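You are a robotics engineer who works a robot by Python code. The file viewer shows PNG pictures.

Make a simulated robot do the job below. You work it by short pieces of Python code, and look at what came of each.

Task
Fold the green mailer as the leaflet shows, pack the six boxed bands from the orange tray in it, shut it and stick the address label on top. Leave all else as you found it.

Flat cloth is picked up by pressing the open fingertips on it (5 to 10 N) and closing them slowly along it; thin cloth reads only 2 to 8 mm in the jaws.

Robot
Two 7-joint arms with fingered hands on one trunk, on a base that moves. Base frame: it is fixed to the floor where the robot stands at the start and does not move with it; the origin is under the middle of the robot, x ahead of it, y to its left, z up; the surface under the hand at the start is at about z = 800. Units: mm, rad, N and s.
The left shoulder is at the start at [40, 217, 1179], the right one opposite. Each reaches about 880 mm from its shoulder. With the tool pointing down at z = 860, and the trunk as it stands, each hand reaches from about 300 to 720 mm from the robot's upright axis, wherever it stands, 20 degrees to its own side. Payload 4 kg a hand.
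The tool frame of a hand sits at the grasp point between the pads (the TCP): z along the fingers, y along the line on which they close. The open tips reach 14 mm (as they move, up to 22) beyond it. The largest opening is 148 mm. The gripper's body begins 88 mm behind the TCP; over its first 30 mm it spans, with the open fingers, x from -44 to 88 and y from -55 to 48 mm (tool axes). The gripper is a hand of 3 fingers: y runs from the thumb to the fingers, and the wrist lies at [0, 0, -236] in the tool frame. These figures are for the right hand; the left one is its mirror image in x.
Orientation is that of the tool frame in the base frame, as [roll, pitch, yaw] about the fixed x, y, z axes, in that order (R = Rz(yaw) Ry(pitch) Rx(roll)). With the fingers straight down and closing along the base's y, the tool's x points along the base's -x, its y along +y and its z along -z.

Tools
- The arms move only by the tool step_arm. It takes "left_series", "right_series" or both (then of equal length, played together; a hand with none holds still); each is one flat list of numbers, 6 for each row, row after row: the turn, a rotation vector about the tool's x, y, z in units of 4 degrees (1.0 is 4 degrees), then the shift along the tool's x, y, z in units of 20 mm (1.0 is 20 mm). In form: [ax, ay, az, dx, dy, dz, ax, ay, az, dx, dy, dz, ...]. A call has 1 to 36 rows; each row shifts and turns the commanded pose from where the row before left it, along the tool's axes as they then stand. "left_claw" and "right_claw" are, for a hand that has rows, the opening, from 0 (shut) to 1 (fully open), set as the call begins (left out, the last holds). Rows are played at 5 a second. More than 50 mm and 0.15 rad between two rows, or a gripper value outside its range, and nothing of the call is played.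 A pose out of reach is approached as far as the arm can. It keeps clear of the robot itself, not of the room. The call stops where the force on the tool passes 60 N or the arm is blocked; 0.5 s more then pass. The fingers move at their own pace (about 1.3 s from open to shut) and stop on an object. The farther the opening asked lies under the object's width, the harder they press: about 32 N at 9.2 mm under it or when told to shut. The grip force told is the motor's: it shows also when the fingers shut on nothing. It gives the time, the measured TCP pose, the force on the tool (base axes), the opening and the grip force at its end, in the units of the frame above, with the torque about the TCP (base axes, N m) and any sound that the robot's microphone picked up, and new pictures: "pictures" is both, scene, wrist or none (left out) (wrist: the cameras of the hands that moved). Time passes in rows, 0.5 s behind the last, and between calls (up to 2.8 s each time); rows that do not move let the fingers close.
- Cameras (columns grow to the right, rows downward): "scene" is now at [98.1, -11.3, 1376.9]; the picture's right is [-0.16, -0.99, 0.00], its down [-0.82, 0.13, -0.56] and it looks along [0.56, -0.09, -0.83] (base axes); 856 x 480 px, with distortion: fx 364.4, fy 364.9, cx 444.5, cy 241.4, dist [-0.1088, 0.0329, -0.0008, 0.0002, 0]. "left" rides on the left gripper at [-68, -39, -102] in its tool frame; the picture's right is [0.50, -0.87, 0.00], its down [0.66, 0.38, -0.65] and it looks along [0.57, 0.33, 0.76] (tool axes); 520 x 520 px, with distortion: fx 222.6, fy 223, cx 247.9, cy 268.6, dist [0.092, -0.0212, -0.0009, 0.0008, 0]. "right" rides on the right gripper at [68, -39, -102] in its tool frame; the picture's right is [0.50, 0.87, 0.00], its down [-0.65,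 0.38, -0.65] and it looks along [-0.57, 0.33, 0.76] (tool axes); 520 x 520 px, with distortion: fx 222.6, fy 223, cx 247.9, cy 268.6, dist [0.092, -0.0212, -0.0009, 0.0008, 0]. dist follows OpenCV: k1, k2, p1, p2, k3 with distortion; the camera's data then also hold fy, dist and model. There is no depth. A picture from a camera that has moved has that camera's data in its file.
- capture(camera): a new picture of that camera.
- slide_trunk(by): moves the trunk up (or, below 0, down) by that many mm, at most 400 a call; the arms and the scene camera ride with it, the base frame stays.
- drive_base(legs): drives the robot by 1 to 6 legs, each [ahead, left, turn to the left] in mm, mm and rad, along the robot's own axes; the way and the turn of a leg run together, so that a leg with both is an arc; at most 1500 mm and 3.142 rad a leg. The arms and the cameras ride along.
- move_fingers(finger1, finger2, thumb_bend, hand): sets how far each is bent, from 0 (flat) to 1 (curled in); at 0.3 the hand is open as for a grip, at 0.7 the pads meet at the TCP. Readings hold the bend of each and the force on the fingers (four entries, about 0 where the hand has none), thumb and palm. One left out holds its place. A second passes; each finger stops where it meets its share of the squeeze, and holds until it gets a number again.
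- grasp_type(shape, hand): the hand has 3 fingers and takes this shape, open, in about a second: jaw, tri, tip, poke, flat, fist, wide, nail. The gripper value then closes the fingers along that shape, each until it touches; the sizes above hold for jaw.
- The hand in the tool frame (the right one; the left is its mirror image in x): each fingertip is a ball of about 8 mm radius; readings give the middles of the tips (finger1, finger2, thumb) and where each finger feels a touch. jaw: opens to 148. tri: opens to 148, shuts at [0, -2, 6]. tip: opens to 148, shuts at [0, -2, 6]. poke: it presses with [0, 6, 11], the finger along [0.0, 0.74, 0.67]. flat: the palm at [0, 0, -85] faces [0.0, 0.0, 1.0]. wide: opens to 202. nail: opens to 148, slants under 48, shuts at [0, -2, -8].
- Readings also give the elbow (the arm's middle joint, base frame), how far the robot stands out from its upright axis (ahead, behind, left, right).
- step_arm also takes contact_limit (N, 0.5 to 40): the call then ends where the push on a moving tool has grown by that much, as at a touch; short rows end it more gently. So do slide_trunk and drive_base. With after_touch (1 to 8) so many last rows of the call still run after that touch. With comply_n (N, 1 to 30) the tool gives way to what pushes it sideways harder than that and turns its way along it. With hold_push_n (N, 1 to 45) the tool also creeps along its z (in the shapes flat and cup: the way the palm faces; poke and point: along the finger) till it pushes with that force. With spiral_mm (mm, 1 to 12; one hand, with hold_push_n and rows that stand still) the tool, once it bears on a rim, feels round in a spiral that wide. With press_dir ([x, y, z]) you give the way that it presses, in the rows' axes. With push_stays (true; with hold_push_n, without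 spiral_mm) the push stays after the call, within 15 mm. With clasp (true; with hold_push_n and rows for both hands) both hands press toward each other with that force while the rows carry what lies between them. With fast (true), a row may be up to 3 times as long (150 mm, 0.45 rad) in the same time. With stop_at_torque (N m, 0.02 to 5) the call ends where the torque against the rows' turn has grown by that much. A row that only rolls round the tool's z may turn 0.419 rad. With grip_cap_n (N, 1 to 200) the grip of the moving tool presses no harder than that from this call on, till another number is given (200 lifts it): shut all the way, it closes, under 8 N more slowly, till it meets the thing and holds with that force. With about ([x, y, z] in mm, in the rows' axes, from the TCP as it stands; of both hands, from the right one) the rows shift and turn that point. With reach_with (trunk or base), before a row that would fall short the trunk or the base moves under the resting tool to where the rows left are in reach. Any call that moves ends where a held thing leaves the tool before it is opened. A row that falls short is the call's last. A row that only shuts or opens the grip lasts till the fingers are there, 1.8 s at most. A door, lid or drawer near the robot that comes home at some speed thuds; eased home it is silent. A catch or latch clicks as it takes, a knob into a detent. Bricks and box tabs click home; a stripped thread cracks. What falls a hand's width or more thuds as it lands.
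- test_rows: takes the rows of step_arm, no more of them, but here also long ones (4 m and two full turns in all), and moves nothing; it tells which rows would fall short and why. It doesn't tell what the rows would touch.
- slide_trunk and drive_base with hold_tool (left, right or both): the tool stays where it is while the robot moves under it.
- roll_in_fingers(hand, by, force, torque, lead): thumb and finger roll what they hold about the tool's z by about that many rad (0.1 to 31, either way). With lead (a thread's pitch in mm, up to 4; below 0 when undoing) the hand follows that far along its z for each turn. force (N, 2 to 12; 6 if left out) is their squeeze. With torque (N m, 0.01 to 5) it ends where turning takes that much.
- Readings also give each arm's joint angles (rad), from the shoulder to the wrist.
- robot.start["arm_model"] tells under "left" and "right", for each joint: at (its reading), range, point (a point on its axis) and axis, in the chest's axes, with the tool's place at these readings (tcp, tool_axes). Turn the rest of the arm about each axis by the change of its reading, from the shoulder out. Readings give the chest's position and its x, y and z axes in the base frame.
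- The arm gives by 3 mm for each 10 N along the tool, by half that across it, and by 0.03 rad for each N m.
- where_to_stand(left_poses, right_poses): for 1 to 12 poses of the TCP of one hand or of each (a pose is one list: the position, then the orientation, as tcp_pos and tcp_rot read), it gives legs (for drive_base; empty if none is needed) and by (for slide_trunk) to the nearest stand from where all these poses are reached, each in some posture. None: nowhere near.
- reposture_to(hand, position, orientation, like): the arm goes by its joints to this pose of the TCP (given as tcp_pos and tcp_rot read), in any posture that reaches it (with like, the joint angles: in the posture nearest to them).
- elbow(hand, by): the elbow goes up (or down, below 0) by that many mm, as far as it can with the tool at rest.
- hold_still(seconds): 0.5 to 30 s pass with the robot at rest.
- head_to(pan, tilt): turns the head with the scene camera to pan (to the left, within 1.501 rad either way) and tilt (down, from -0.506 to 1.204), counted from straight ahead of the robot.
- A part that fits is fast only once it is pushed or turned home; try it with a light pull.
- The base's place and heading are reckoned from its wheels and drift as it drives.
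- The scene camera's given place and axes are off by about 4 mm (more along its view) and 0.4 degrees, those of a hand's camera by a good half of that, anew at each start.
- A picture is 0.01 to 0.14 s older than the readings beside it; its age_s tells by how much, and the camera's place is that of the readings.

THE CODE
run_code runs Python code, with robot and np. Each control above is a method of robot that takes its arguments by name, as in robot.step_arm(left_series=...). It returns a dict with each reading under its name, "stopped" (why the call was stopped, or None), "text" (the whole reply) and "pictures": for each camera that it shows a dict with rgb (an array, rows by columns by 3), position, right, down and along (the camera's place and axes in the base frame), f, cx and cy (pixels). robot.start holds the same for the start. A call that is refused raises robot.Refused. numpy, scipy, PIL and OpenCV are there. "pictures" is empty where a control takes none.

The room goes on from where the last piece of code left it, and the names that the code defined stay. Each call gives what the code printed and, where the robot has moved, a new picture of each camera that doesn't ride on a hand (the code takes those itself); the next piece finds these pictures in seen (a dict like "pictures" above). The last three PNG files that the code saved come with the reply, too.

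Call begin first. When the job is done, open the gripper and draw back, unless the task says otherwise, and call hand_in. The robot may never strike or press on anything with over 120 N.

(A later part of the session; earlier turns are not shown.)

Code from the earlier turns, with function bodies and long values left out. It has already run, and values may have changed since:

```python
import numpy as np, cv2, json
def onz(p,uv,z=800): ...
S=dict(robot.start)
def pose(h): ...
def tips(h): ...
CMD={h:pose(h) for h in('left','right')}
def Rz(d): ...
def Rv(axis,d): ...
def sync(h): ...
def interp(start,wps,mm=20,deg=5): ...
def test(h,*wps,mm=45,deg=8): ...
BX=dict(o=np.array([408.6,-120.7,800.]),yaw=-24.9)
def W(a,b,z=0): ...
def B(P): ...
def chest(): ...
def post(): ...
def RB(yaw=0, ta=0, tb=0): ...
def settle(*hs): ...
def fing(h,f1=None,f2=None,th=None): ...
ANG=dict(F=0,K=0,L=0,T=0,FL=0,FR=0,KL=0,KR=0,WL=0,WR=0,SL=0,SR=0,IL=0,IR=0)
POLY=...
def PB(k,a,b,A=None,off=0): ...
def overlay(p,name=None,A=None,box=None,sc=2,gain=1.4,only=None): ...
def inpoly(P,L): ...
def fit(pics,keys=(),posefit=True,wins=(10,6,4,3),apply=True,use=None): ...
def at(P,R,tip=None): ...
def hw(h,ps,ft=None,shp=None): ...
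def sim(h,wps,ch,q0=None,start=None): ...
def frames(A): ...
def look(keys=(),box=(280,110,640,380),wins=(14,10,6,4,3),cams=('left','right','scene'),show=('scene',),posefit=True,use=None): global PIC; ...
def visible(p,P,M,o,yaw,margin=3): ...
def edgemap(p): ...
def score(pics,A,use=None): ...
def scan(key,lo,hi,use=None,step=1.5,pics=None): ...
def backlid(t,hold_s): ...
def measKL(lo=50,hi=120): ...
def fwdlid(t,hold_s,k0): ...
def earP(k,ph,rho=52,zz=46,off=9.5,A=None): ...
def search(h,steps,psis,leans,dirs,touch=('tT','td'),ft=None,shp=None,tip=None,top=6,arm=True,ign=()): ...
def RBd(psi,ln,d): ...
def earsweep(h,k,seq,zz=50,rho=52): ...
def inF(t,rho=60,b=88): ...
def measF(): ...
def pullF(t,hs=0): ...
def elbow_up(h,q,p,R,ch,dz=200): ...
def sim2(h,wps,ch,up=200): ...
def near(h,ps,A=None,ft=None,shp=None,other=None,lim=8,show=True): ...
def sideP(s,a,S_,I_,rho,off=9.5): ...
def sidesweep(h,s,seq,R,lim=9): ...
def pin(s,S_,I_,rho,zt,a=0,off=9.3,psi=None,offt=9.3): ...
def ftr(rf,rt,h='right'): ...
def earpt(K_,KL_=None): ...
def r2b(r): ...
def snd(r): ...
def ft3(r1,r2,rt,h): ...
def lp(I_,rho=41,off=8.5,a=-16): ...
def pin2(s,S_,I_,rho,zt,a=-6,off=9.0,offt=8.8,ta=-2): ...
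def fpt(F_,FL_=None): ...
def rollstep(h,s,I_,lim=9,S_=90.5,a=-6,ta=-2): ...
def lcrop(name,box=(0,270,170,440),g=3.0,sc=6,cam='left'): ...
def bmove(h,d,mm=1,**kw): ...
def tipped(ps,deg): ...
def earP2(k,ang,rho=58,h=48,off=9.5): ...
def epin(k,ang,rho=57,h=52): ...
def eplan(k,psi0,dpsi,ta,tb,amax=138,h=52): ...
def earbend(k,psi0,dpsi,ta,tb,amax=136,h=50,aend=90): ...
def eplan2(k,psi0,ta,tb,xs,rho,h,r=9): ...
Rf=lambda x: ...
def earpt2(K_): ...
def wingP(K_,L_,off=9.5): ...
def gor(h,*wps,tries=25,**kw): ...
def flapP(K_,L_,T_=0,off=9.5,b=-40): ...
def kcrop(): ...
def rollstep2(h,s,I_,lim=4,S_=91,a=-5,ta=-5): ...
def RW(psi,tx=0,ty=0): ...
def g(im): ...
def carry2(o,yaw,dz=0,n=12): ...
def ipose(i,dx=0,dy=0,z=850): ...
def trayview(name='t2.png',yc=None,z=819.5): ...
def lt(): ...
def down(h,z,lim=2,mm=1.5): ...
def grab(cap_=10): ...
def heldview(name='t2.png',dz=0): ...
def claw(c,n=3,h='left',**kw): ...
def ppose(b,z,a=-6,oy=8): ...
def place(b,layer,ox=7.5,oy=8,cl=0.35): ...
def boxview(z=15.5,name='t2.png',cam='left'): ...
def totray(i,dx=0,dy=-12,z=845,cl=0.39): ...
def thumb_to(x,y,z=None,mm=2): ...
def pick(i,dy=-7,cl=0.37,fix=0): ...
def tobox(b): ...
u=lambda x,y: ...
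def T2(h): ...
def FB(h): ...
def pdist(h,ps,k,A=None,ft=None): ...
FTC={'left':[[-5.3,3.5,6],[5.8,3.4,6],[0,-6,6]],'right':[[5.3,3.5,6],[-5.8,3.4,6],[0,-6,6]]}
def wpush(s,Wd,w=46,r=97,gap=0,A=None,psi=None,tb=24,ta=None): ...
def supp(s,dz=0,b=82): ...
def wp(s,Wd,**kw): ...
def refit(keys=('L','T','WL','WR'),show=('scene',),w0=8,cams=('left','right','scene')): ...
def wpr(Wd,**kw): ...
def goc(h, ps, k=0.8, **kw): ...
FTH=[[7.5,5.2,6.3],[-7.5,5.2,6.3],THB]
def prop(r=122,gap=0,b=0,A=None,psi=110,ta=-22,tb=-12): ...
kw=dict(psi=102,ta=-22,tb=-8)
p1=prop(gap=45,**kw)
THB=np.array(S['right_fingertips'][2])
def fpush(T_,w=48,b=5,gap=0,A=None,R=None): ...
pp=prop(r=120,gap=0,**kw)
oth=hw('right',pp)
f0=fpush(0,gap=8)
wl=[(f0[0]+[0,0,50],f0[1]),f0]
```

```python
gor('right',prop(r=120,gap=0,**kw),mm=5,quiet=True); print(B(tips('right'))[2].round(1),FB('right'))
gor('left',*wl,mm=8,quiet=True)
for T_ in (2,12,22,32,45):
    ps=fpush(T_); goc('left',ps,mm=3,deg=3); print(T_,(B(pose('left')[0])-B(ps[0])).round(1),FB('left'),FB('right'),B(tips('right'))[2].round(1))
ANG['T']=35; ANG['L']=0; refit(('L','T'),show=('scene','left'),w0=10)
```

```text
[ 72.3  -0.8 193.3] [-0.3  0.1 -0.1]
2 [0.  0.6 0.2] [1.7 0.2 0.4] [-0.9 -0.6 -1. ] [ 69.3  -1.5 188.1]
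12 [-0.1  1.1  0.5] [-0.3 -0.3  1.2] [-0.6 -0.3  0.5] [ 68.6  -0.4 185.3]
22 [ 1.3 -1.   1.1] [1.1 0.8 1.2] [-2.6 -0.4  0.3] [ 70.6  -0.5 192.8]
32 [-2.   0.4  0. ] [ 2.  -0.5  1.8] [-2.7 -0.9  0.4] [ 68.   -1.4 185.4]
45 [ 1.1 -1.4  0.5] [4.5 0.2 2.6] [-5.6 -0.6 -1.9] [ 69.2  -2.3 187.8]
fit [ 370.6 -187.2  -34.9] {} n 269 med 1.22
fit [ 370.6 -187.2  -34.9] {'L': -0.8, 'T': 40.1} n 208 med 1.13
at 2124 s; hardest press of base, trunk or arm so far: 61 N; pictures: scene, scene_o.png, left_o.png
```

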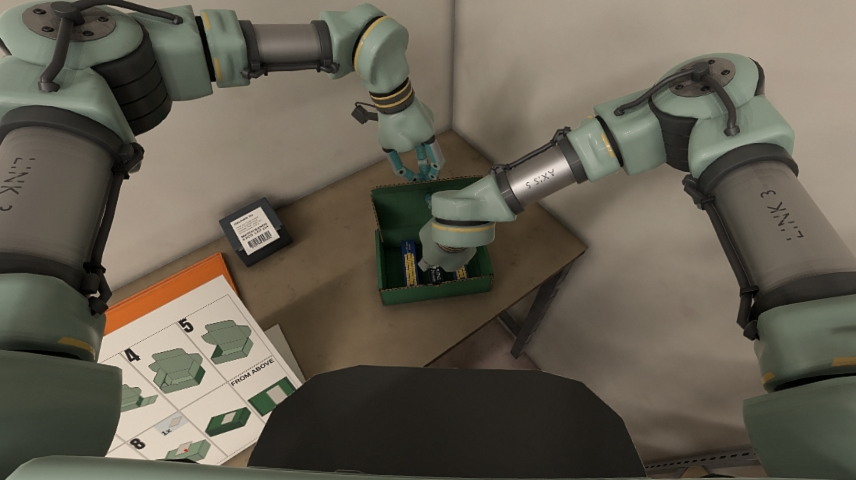

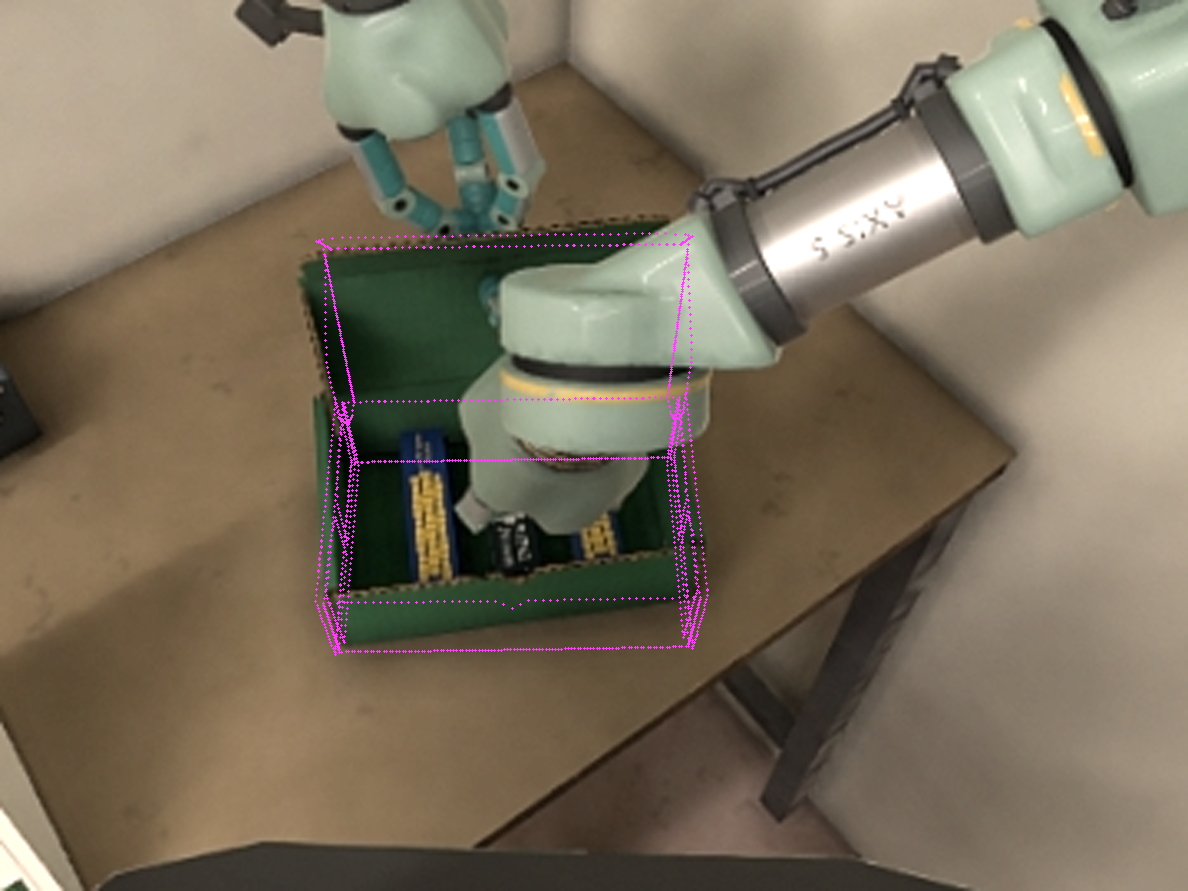

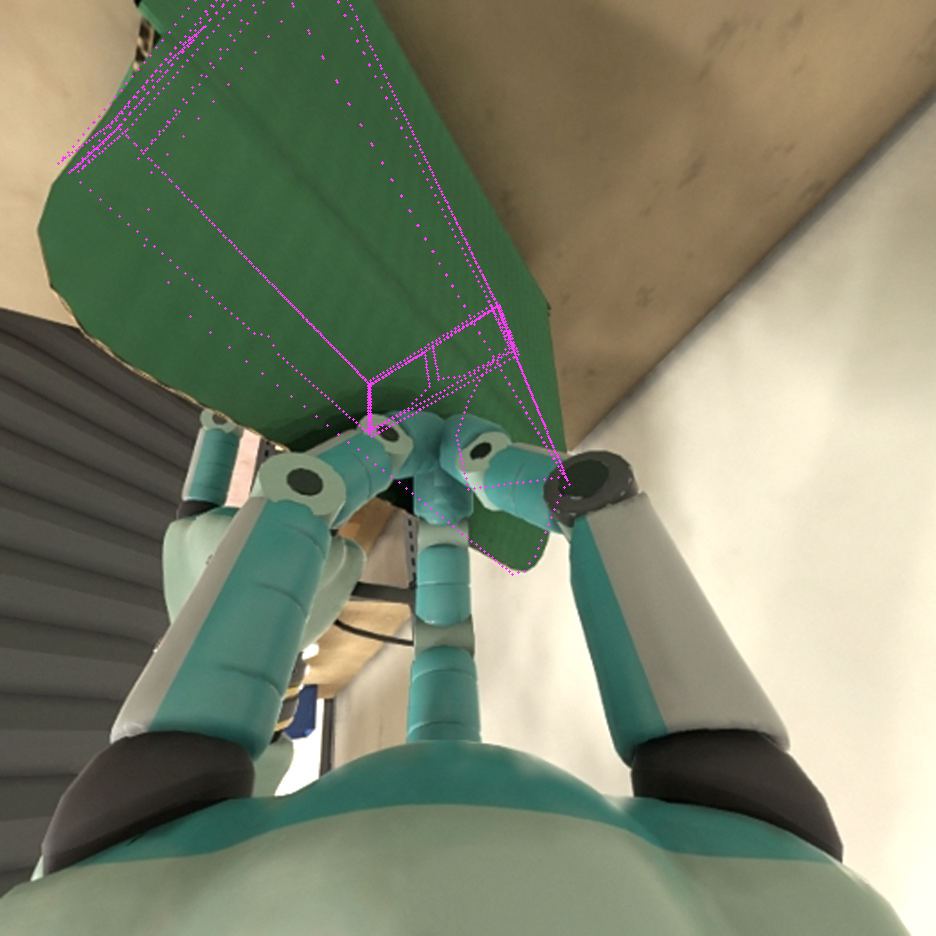

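```python
ps=PIC['scene']; uu=lambda x,y:(np.array([x,y])+.5)/3.3-.5+[280,110]
a_=onz(ps,uu(345,645),800)[0]; b_=onz(ps,uu(688,604),800)[0]; print(a_,b_,np.linalg.norm(a_-b_))
d=(a_-b_)/np.linalg.norm(a_-b_); BX['yaw']=np.degrees(np.arctan2(d[1],d[0]))-90; BX['o']=(a_+b_)/2+Rz(BX['yaw'])@[76,0,0]; print(BX)
ANG.update(L=6,T=25); refit(('L','T'),show=('scene','left','right'),w0=8); print(FB('left'),FB('right'),B(tips('right')).round(1),B(tips('left')).round(1))
```

```text
[376.26708157 -57.75842023 800.        ] [ 268.82282447 -257.07988105  800.        ] 226.43611268634805
{'o': array([ 389.44431303, -193.48125859,  800.        ]), 'yaw': np.float64(-28.32689252672003)}
fit [ 390.7 -193.1  -27.4] {} n 625 med 0.49
fit [ 390.7 -193.1  -27.4] {'L': 4.9, 'T': 39.6} n 312 med 0.48
[ 4.5 -0.5  2.6] [-5.6  0.2 -1.9] [[-54.2 -17.4 132.2]
 [-55.6  -1.3 133.6]
 [ 41.6  -7.2 187.8]] [[ 29.6   5.5 257. ]
 [ 27.2  -4.2 261.8]
 [ 37.8  -0.5 258.9]]
at 2124 s; hardest press of base, trunk or arm so far: 61 N; pictures: scene_o.png, left_o.png, right_o.png
```

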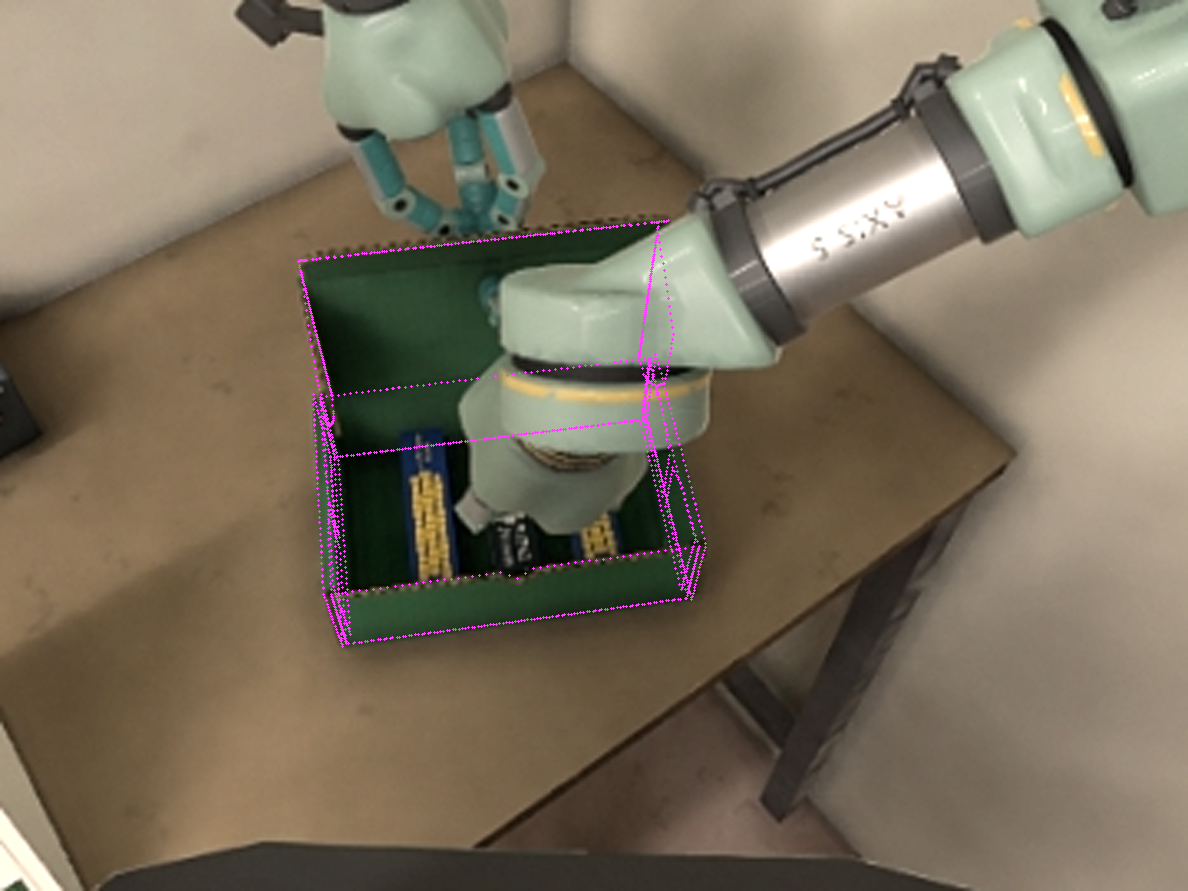

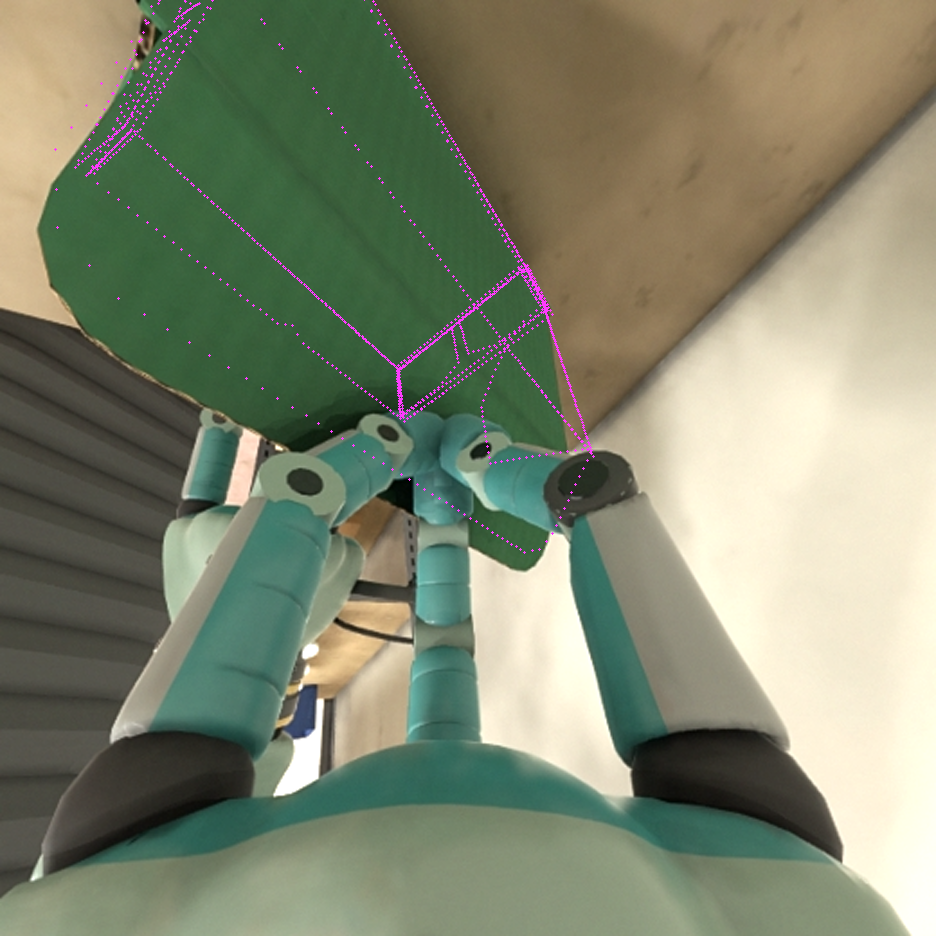

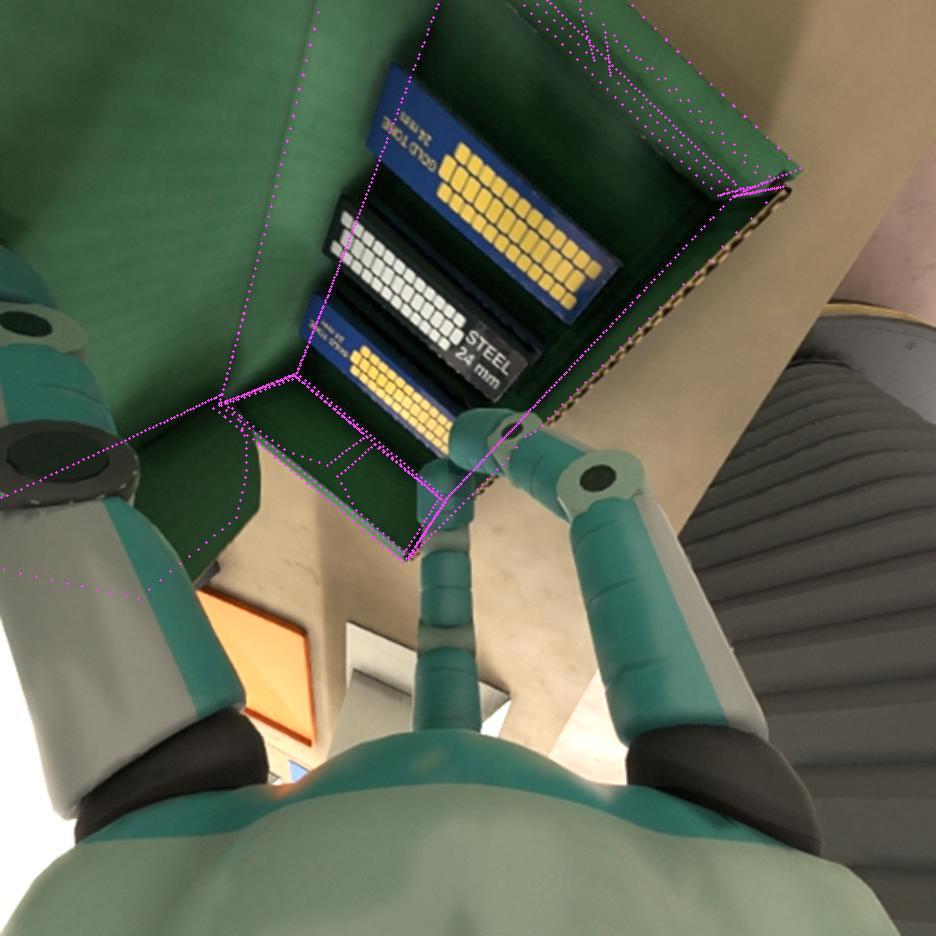

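```python
from scipy.optimize import brentq
def sdist(h,k,A,sign,labs=None):
    s,l=hw(h,pose(h)); Mi=np.linalg.inv(frames({**ANG,**A})[k]); Q=B(s[:,:3])@Mi[:3,:3].T+Mi[:3,3]
    ok=inpoly(Q,POLY[k])&(np.isin(l,labs) if labs else True)
    return (sign*(Q[ok,2]-1)-1-s[ok,3]).min() if ok.any() else 99
def estLT():
    L=brentq(lambda x:sdist('right','L',{'L':x},1,['tT'])+0.5,-15,45); ANG['L']=L
    T_=brentq(lambda x:sdist('left','T',{'T':x},-1,['1T','2T','tT'])+0.5,ANG['T']-25,ANG['T']+25); ANG['T']=T_; print('L,T',round(L,1),round(T_,1))
ANG['T']=27; estLT()
for c in ('left','scene'): overlay(PIC[c],c+'_o.png',**(dict(box=(280,110,640,380),sc=3.3) if c=='scene' else dict(sc=1.8)))
for T_ in(50,60,70): print(T_,end=' '); near('right',pose('right'),A={'T':T_},lim=10)
print(S['right_fingertips'],S['right_bend'],S['right_finger forces'])
```

```text
L,T 11.2 18.4
50 {'tT-L': 0, 'td-L': 4}
60 {'tT-L': 0, 'tp-T': 1, 'td-L': 4, 'tm-T': 5}
70 {'tp-T': -10, 'tm-T': -4, 'tT-L': 0, 'td-L': 4}
[[7.5, 5.2, 6.3], [-8.8, 5.3, 5.8], [0.4, -105.1, -6.5]] [0.69, 0.69, 0.27] [0.0, 0.1, 0.1, 0.0, 6.3, 0.0]
at 2124 s; hardest press of base, trunk or arm so far: 61 N; pictures: left_o.png, scene_o.png
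```

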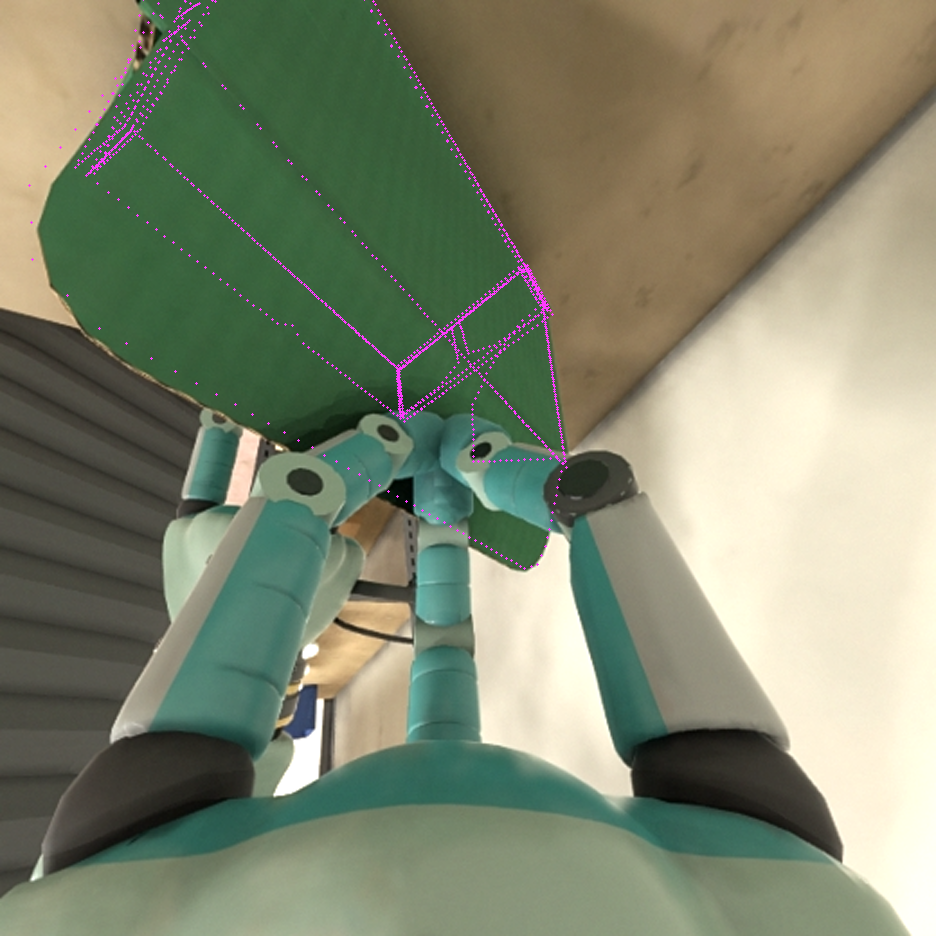

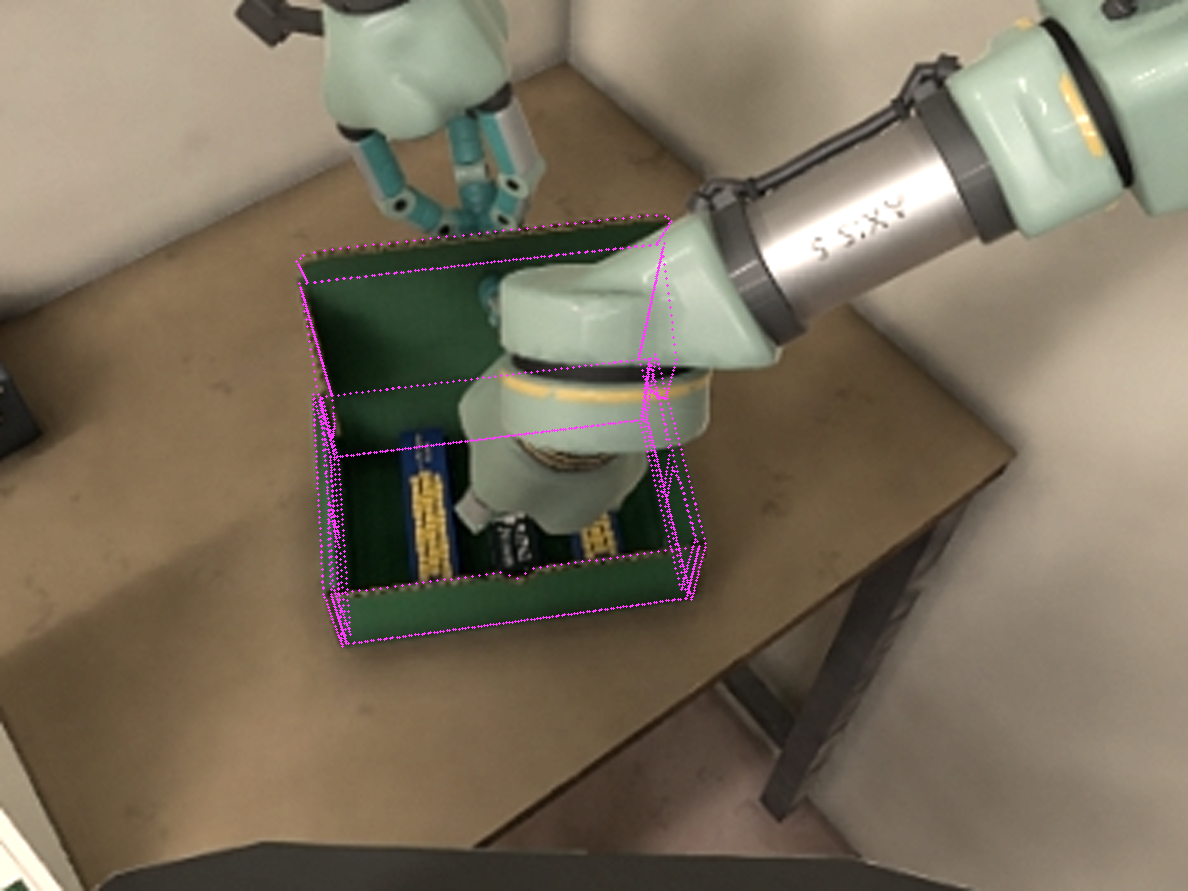

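```python
def refitpose(w0=8,cams=('right','scene')):
    look(keys=None,show=(),cams=('left','right','scene')); fit([PIC[c] for c in cams],keys=[],wins=(w0,5,4,3),use=['F','SL','SR','base'])
for i in range(3):
    ps=fpush(ANG['T']+12,b=-12,w=48); goc('left',ps,mm=3,deg=3); print(FB('left'),FB('right'),B(tips('right'))[2].round(1),B(tips('left'))[0].round(1))
    ANG['T']+=8; refitpose(); estLT()
for c in ('left','scene'): overlay(PIC[c],c+'_o.png',**(dict(box=(280,110,640,380),sc=3.3) if c=='scene' else dict(sc=1.8)))
```

```text
[5.5 1.8 2.6] [-6.9 -1.4 -2.9] [ 41.6  -6.7 189.8] [ 22.8  -5.8 255.4]
fit [ 392.1 -194.5  -27.7] {} n 428 med 0.49
L,T 11.9 26.3
[3.7 0.6 2.9] [-5.2  0.1 -4. ] [ 39.3  -5.8 189.6] [ 11.6  -6.2 251.1]
fit [ 392.1 -194.5  -27.6] {} n 429 med 0.48
L,T 12.1 36.9
[4.6 0.3 4.4] [-5.7  0.6 -3.8] [ 39.4  -4.6 185.6] [  2.  -7. 245.]
fit [ 391.2 -195.2  -27.6] {} n 425 med 0.48
L,T 12.3 47.2
at 2129 s; hardest press of base, trunk or arm so far: 61 N; pictures: scene, left_o.png, scene_o.png
```

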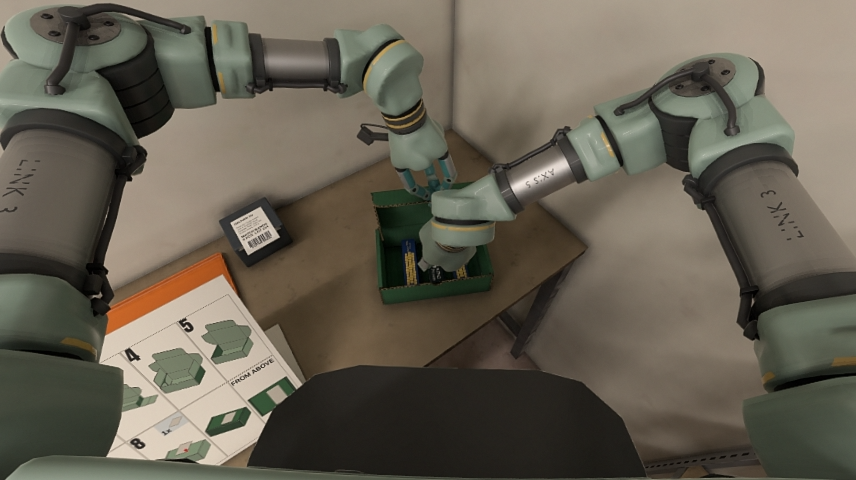

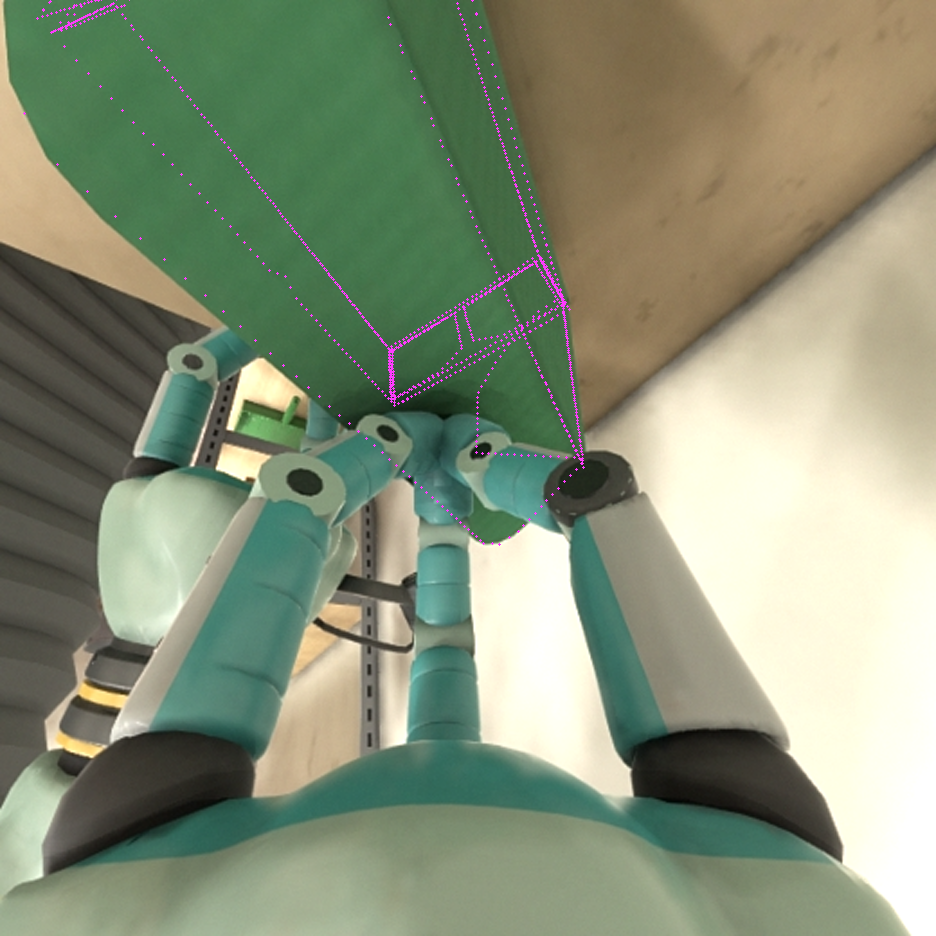

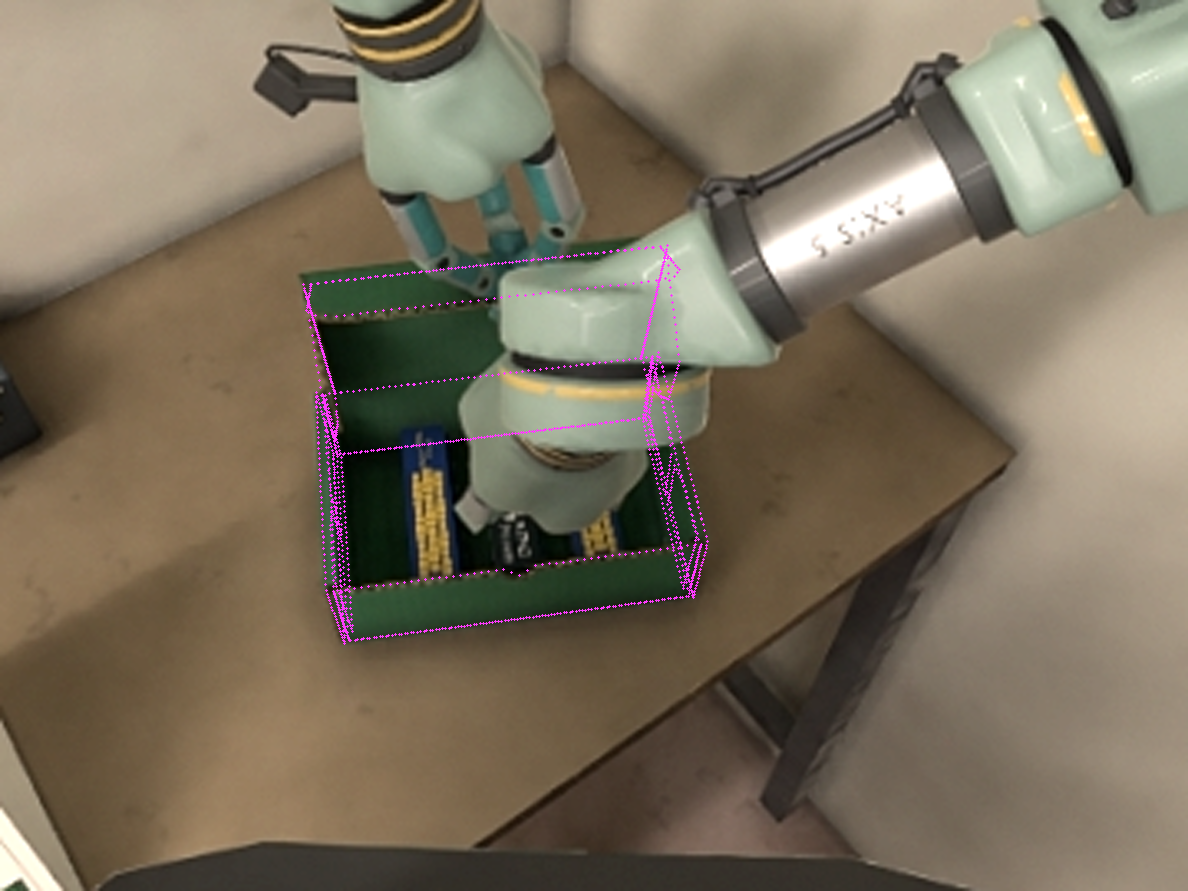

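```python
ps=fpush(57,b=-12,w=47); goc('left',ps,mm=3,deg=3); print(FB('left'),FB('right'),B(tips('right'))[2].round(1))
c=CMD['right']; Pth=c[0]+c[1]@THB
d=Rz(BX['yaw'])@np.array([np.sin(np.radians(12)),0,-np.cos(np.radians(12))])
Rn=Rz(BX['yaw'])@Rv([0,1,0],-3)@Rz(-BX['yaw'])@c[1]; ps=at(Pth+d*16,Rn,THB)
print(sim('right',[ps],chest())[0]); near('right',ps,A={'T':72},lim=10)
gor('right',ps,mm=2,deg=1,quiet=True); print(FB('left'),FB('right'),B(tips('right'))[2].round(1))
ANG['T']=56; refitpose(); estLT()
for i in range(2):
    ps=fpush(ANG['T']+9,b=-12,w=46); goc('left',ps,mm=3,deg=3); print(FB('left'),FB('right'),B(tips('right'))[2].round(1),B(tips('left'))[0].round(1))
    ANG['T']+=8; refitpose(); estLT(); near('right',pose('right'),lim=10)
for c in ('left','scene'): overlay(PIC[c],c+'_o.png',**(dict(box=(280,110,640,380),sc=3.3) if c=='scene' else dict(sc=1.8)))
```

```text
[-0.6  0.6  5. ] [-2.3  0.8 -0.5] [ 40.3  -3.7 187.1]
{'ik': (50, 0)}
{'tT-L': 1, 'tp-T': 4, 'td-L': 5}
[ 2.4 -0.2  2.4] [-2.9 -0.2 -1.6] [ 45.7  -4.2 180.3]
fit [ 392.9 -195.4  -27.8] {} n 433 med 0.5
L,T 10.7 60.3
[ 2.2 -1.6  4.2] [-3.2 -0.4 -1.7] [ 43.3  -5.  177.3] [ -0.5  -6.5 231.4]
fit [ 392.8 -195.4  -27.7] {} n 439 med 0.51
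L,T 11.4 65.4
{'tT-L': 0, 'td-L': 4, 'tp-OTHER': 8}
[ 2.9 -0.3  4.3] [-4.  -0.5 -3.1] [ 44.1  -4.8 178.6] [ -4.2  -6.1 226.9]
fit [ 392.9 -195.4  -27.7] {} n 439 med 0.5
L,T 10.9 72.3
{'tT-L': -1, 'tp-OTHER': 3, 'td-L': 4, 'tp-T': 5, 'tm-OTHER': 6}
at 2136 s; hardest press of base, trunk or arm so far: 61 N; pictures: scene, left_o.png, scene_o.png
```

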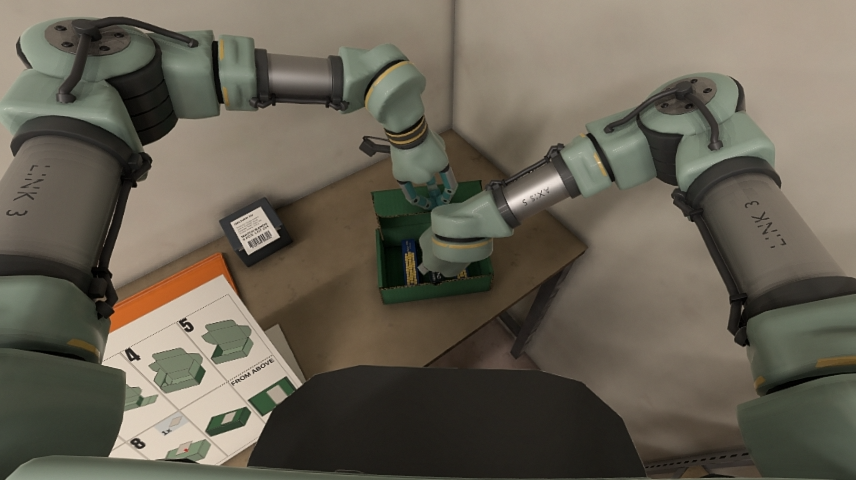

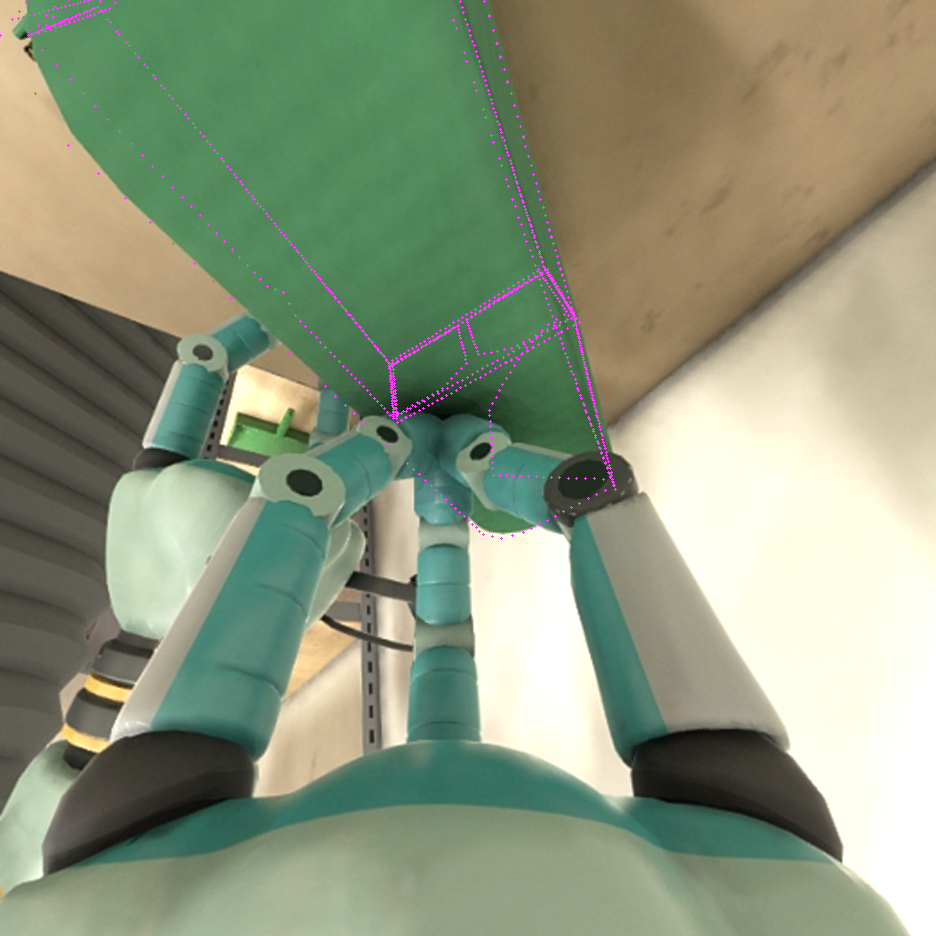

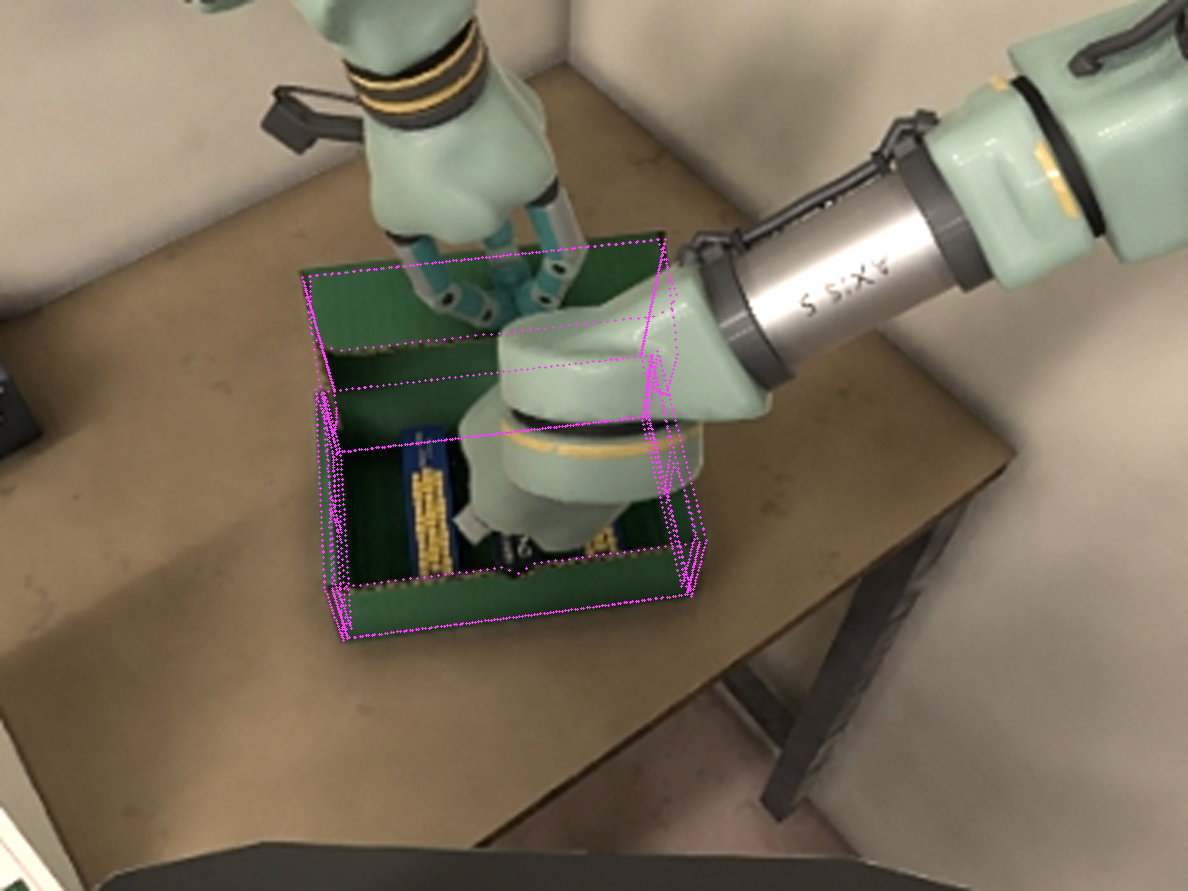

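```python
ps=(CMD['right'][0]+d*22+Rz(BX['yaw'])@[-2,0,0],CMD['right'][1]); near('right',ps,A={'T':92},lim=12)
gor('right',ps,mm=2,deg=1,quiet=True); print(FB('left'),FB('right'),B(tips('right'))[2].round(1))
refitpose(); estLT()
for i in range(2):
    ps=fpush(ANG['T']+10,b=-10,w=46); goc('left',ps,mm=3,deg=3); print(FB('left'),FB('right'),B(tips('right'))[2].round(1),B(tips('left'))[0].round(1))
    ANG['T']+=9; refitpose(); estLT(); near('right',pose('right'),lim=10)
for i in range(3):
    bmove('right',(-6,0,-2),mm=2); print(FB('left'),FB('right'),B(tips('right'))[2].round(1),B(tips('left'))[0].round(1))
refit(('L','T'),show=('scene','left'))
```

```text
{'tT-L': 0, 'tp-T': 4, 'td-L': 5}
[-1.1 -0.1  3.4] [1.3 0.6 0.1] [ 45.7  -4.1 155.9]
fit [ 392.5 -194.5  -27.8] {} n 428 med 0.5
L,T 12.1 71.9
[-0.2 -1.7  3.9] [0.3 0.1 0. ] [ 46.4  -5.1 155.9] [ -7.4  -6.1 217.4]
fit [ 392.4 -194.4  -27.8] {} n 426 med 0.5
L,T 12.1 81.2
{'tT-L': -1, 'td-L': 4}
[-0.5 -1.2  4. ] [-0.4 -0.2 -0.3] [ 46.3  -5.8 154.6] [ -7.3  -4.7 211. ]
fit [ 392.6 -194.5  -27.8] {} n 418 med 0.5
L,T 12.5 87.9
{'tT-L': 0, 'td-L': 4, 'tp-T': 4, 'tp-OTHER': 7}
[ 0.1 -0.6  3.3] [-0.3  0.8  0.2] [ 40.5  -4.6 152.3] [ -7.3  -4.5 210.9]
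[-0.7 -1.   3.7] [-0.2  1.2  0.1] [ 36.8  -5.2 151.1] [ -7.4  -4.5 210.8]
[ 0.4 -0.3  3.2] [-0.3  0.8 -0.2] [ 30.8  -4.6 150. ] [ -7.4  -4.5 210.7]
fit [ 391.  -194.3  -27.9] {} n 504 med 0.49
fit [ 391.  -194.3  -27.4] {'L': 10.2, 'T': 87.8} n 332 med 0.62
at 2144 s; hardest press of base, trunk or arm so far: 61 N; pictures: scene, scene_o.png, left_o.png
```

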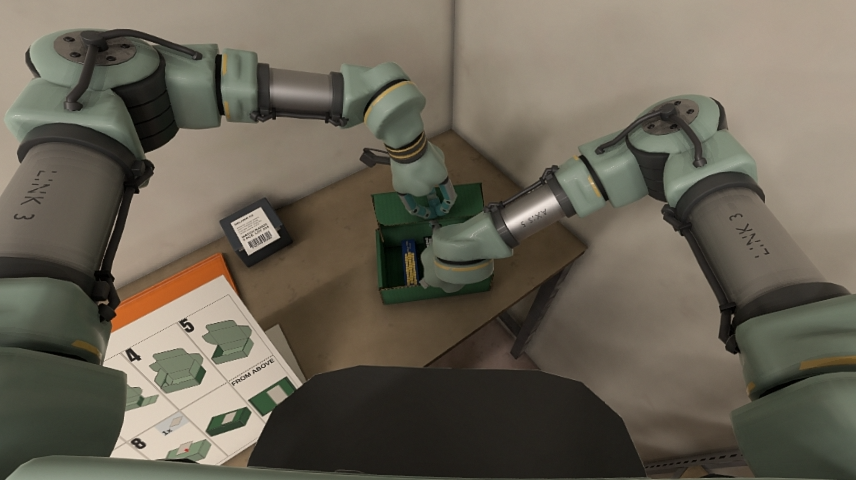

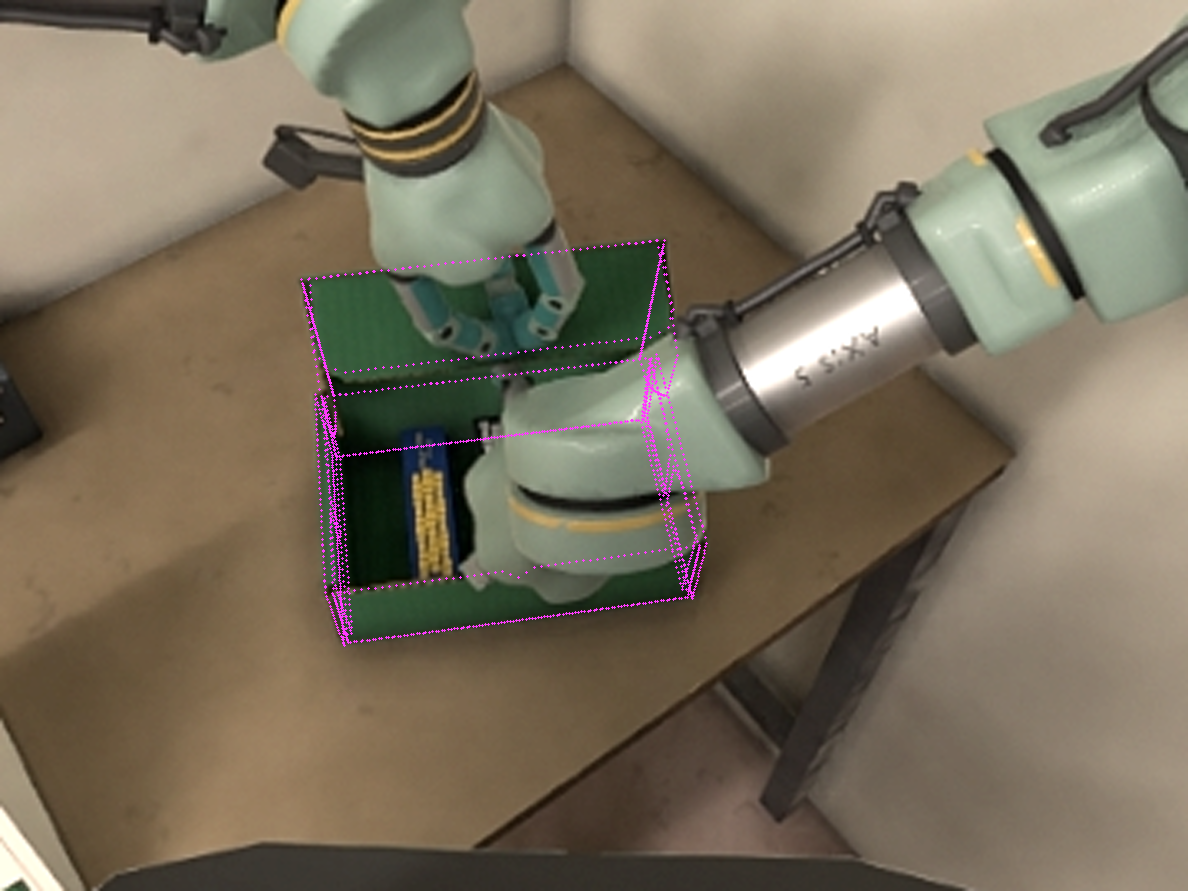

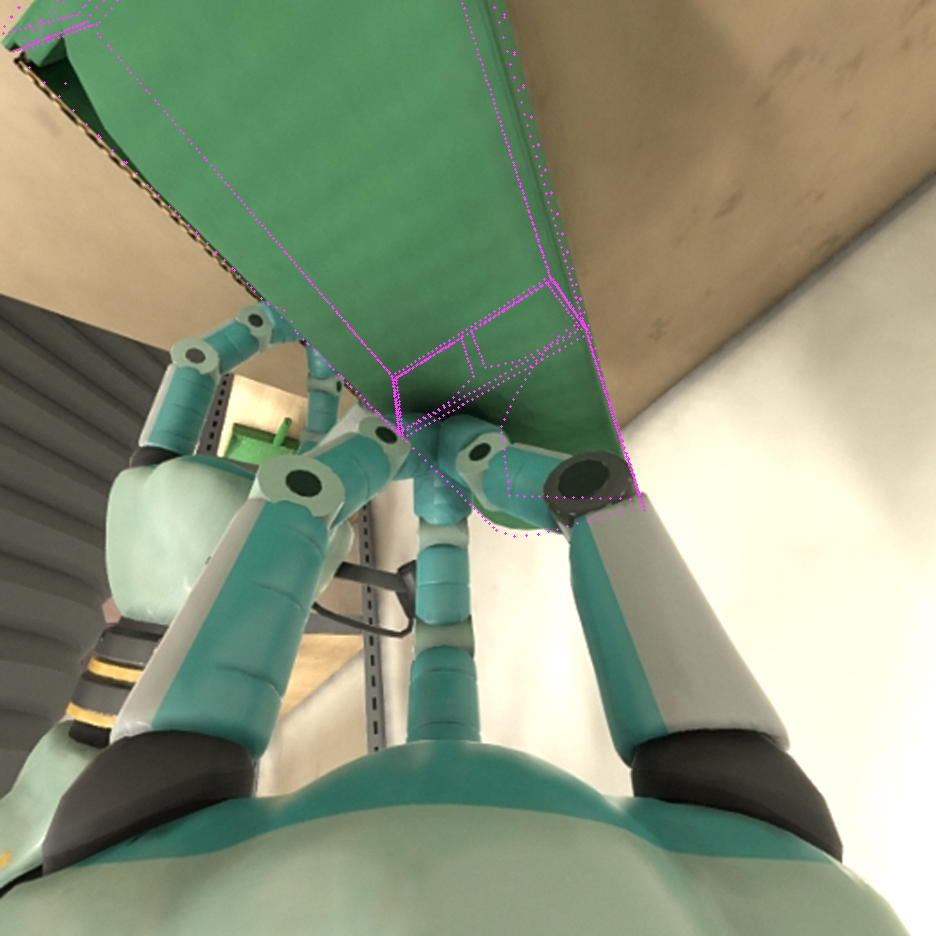

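```python
fing('right',None,None,0.69); fing('right',None,None,0.69); sync('right')
wr=[(W(-80,-60,115),RB(100,-20,-12)),(W(-70,-185,125),RB(80,-8,-12)),(W(-25,-215,120),RB(60,-3,-14))]
print(sim('right',wr,chest())[0])
for ps in interp(CMD['right'],wr,20,10): near('right',ps,show=False) and near('right',ps)
```

```text
right [[7.5, 5.2, 6.3], [-8.8, 5.3, 5.8], [0.2, -9.8, 5.7]]
right [[7.5, 5.2, 6.3], [-8.8, 5.3, 5.8], [0.2, -9.8, 5.7]]
{'rwall': (45, 9), 'ik': (49, 1)}
at 2147 s; hardest press of base, trunk or arm so far: 61 N; pictures: scene
```

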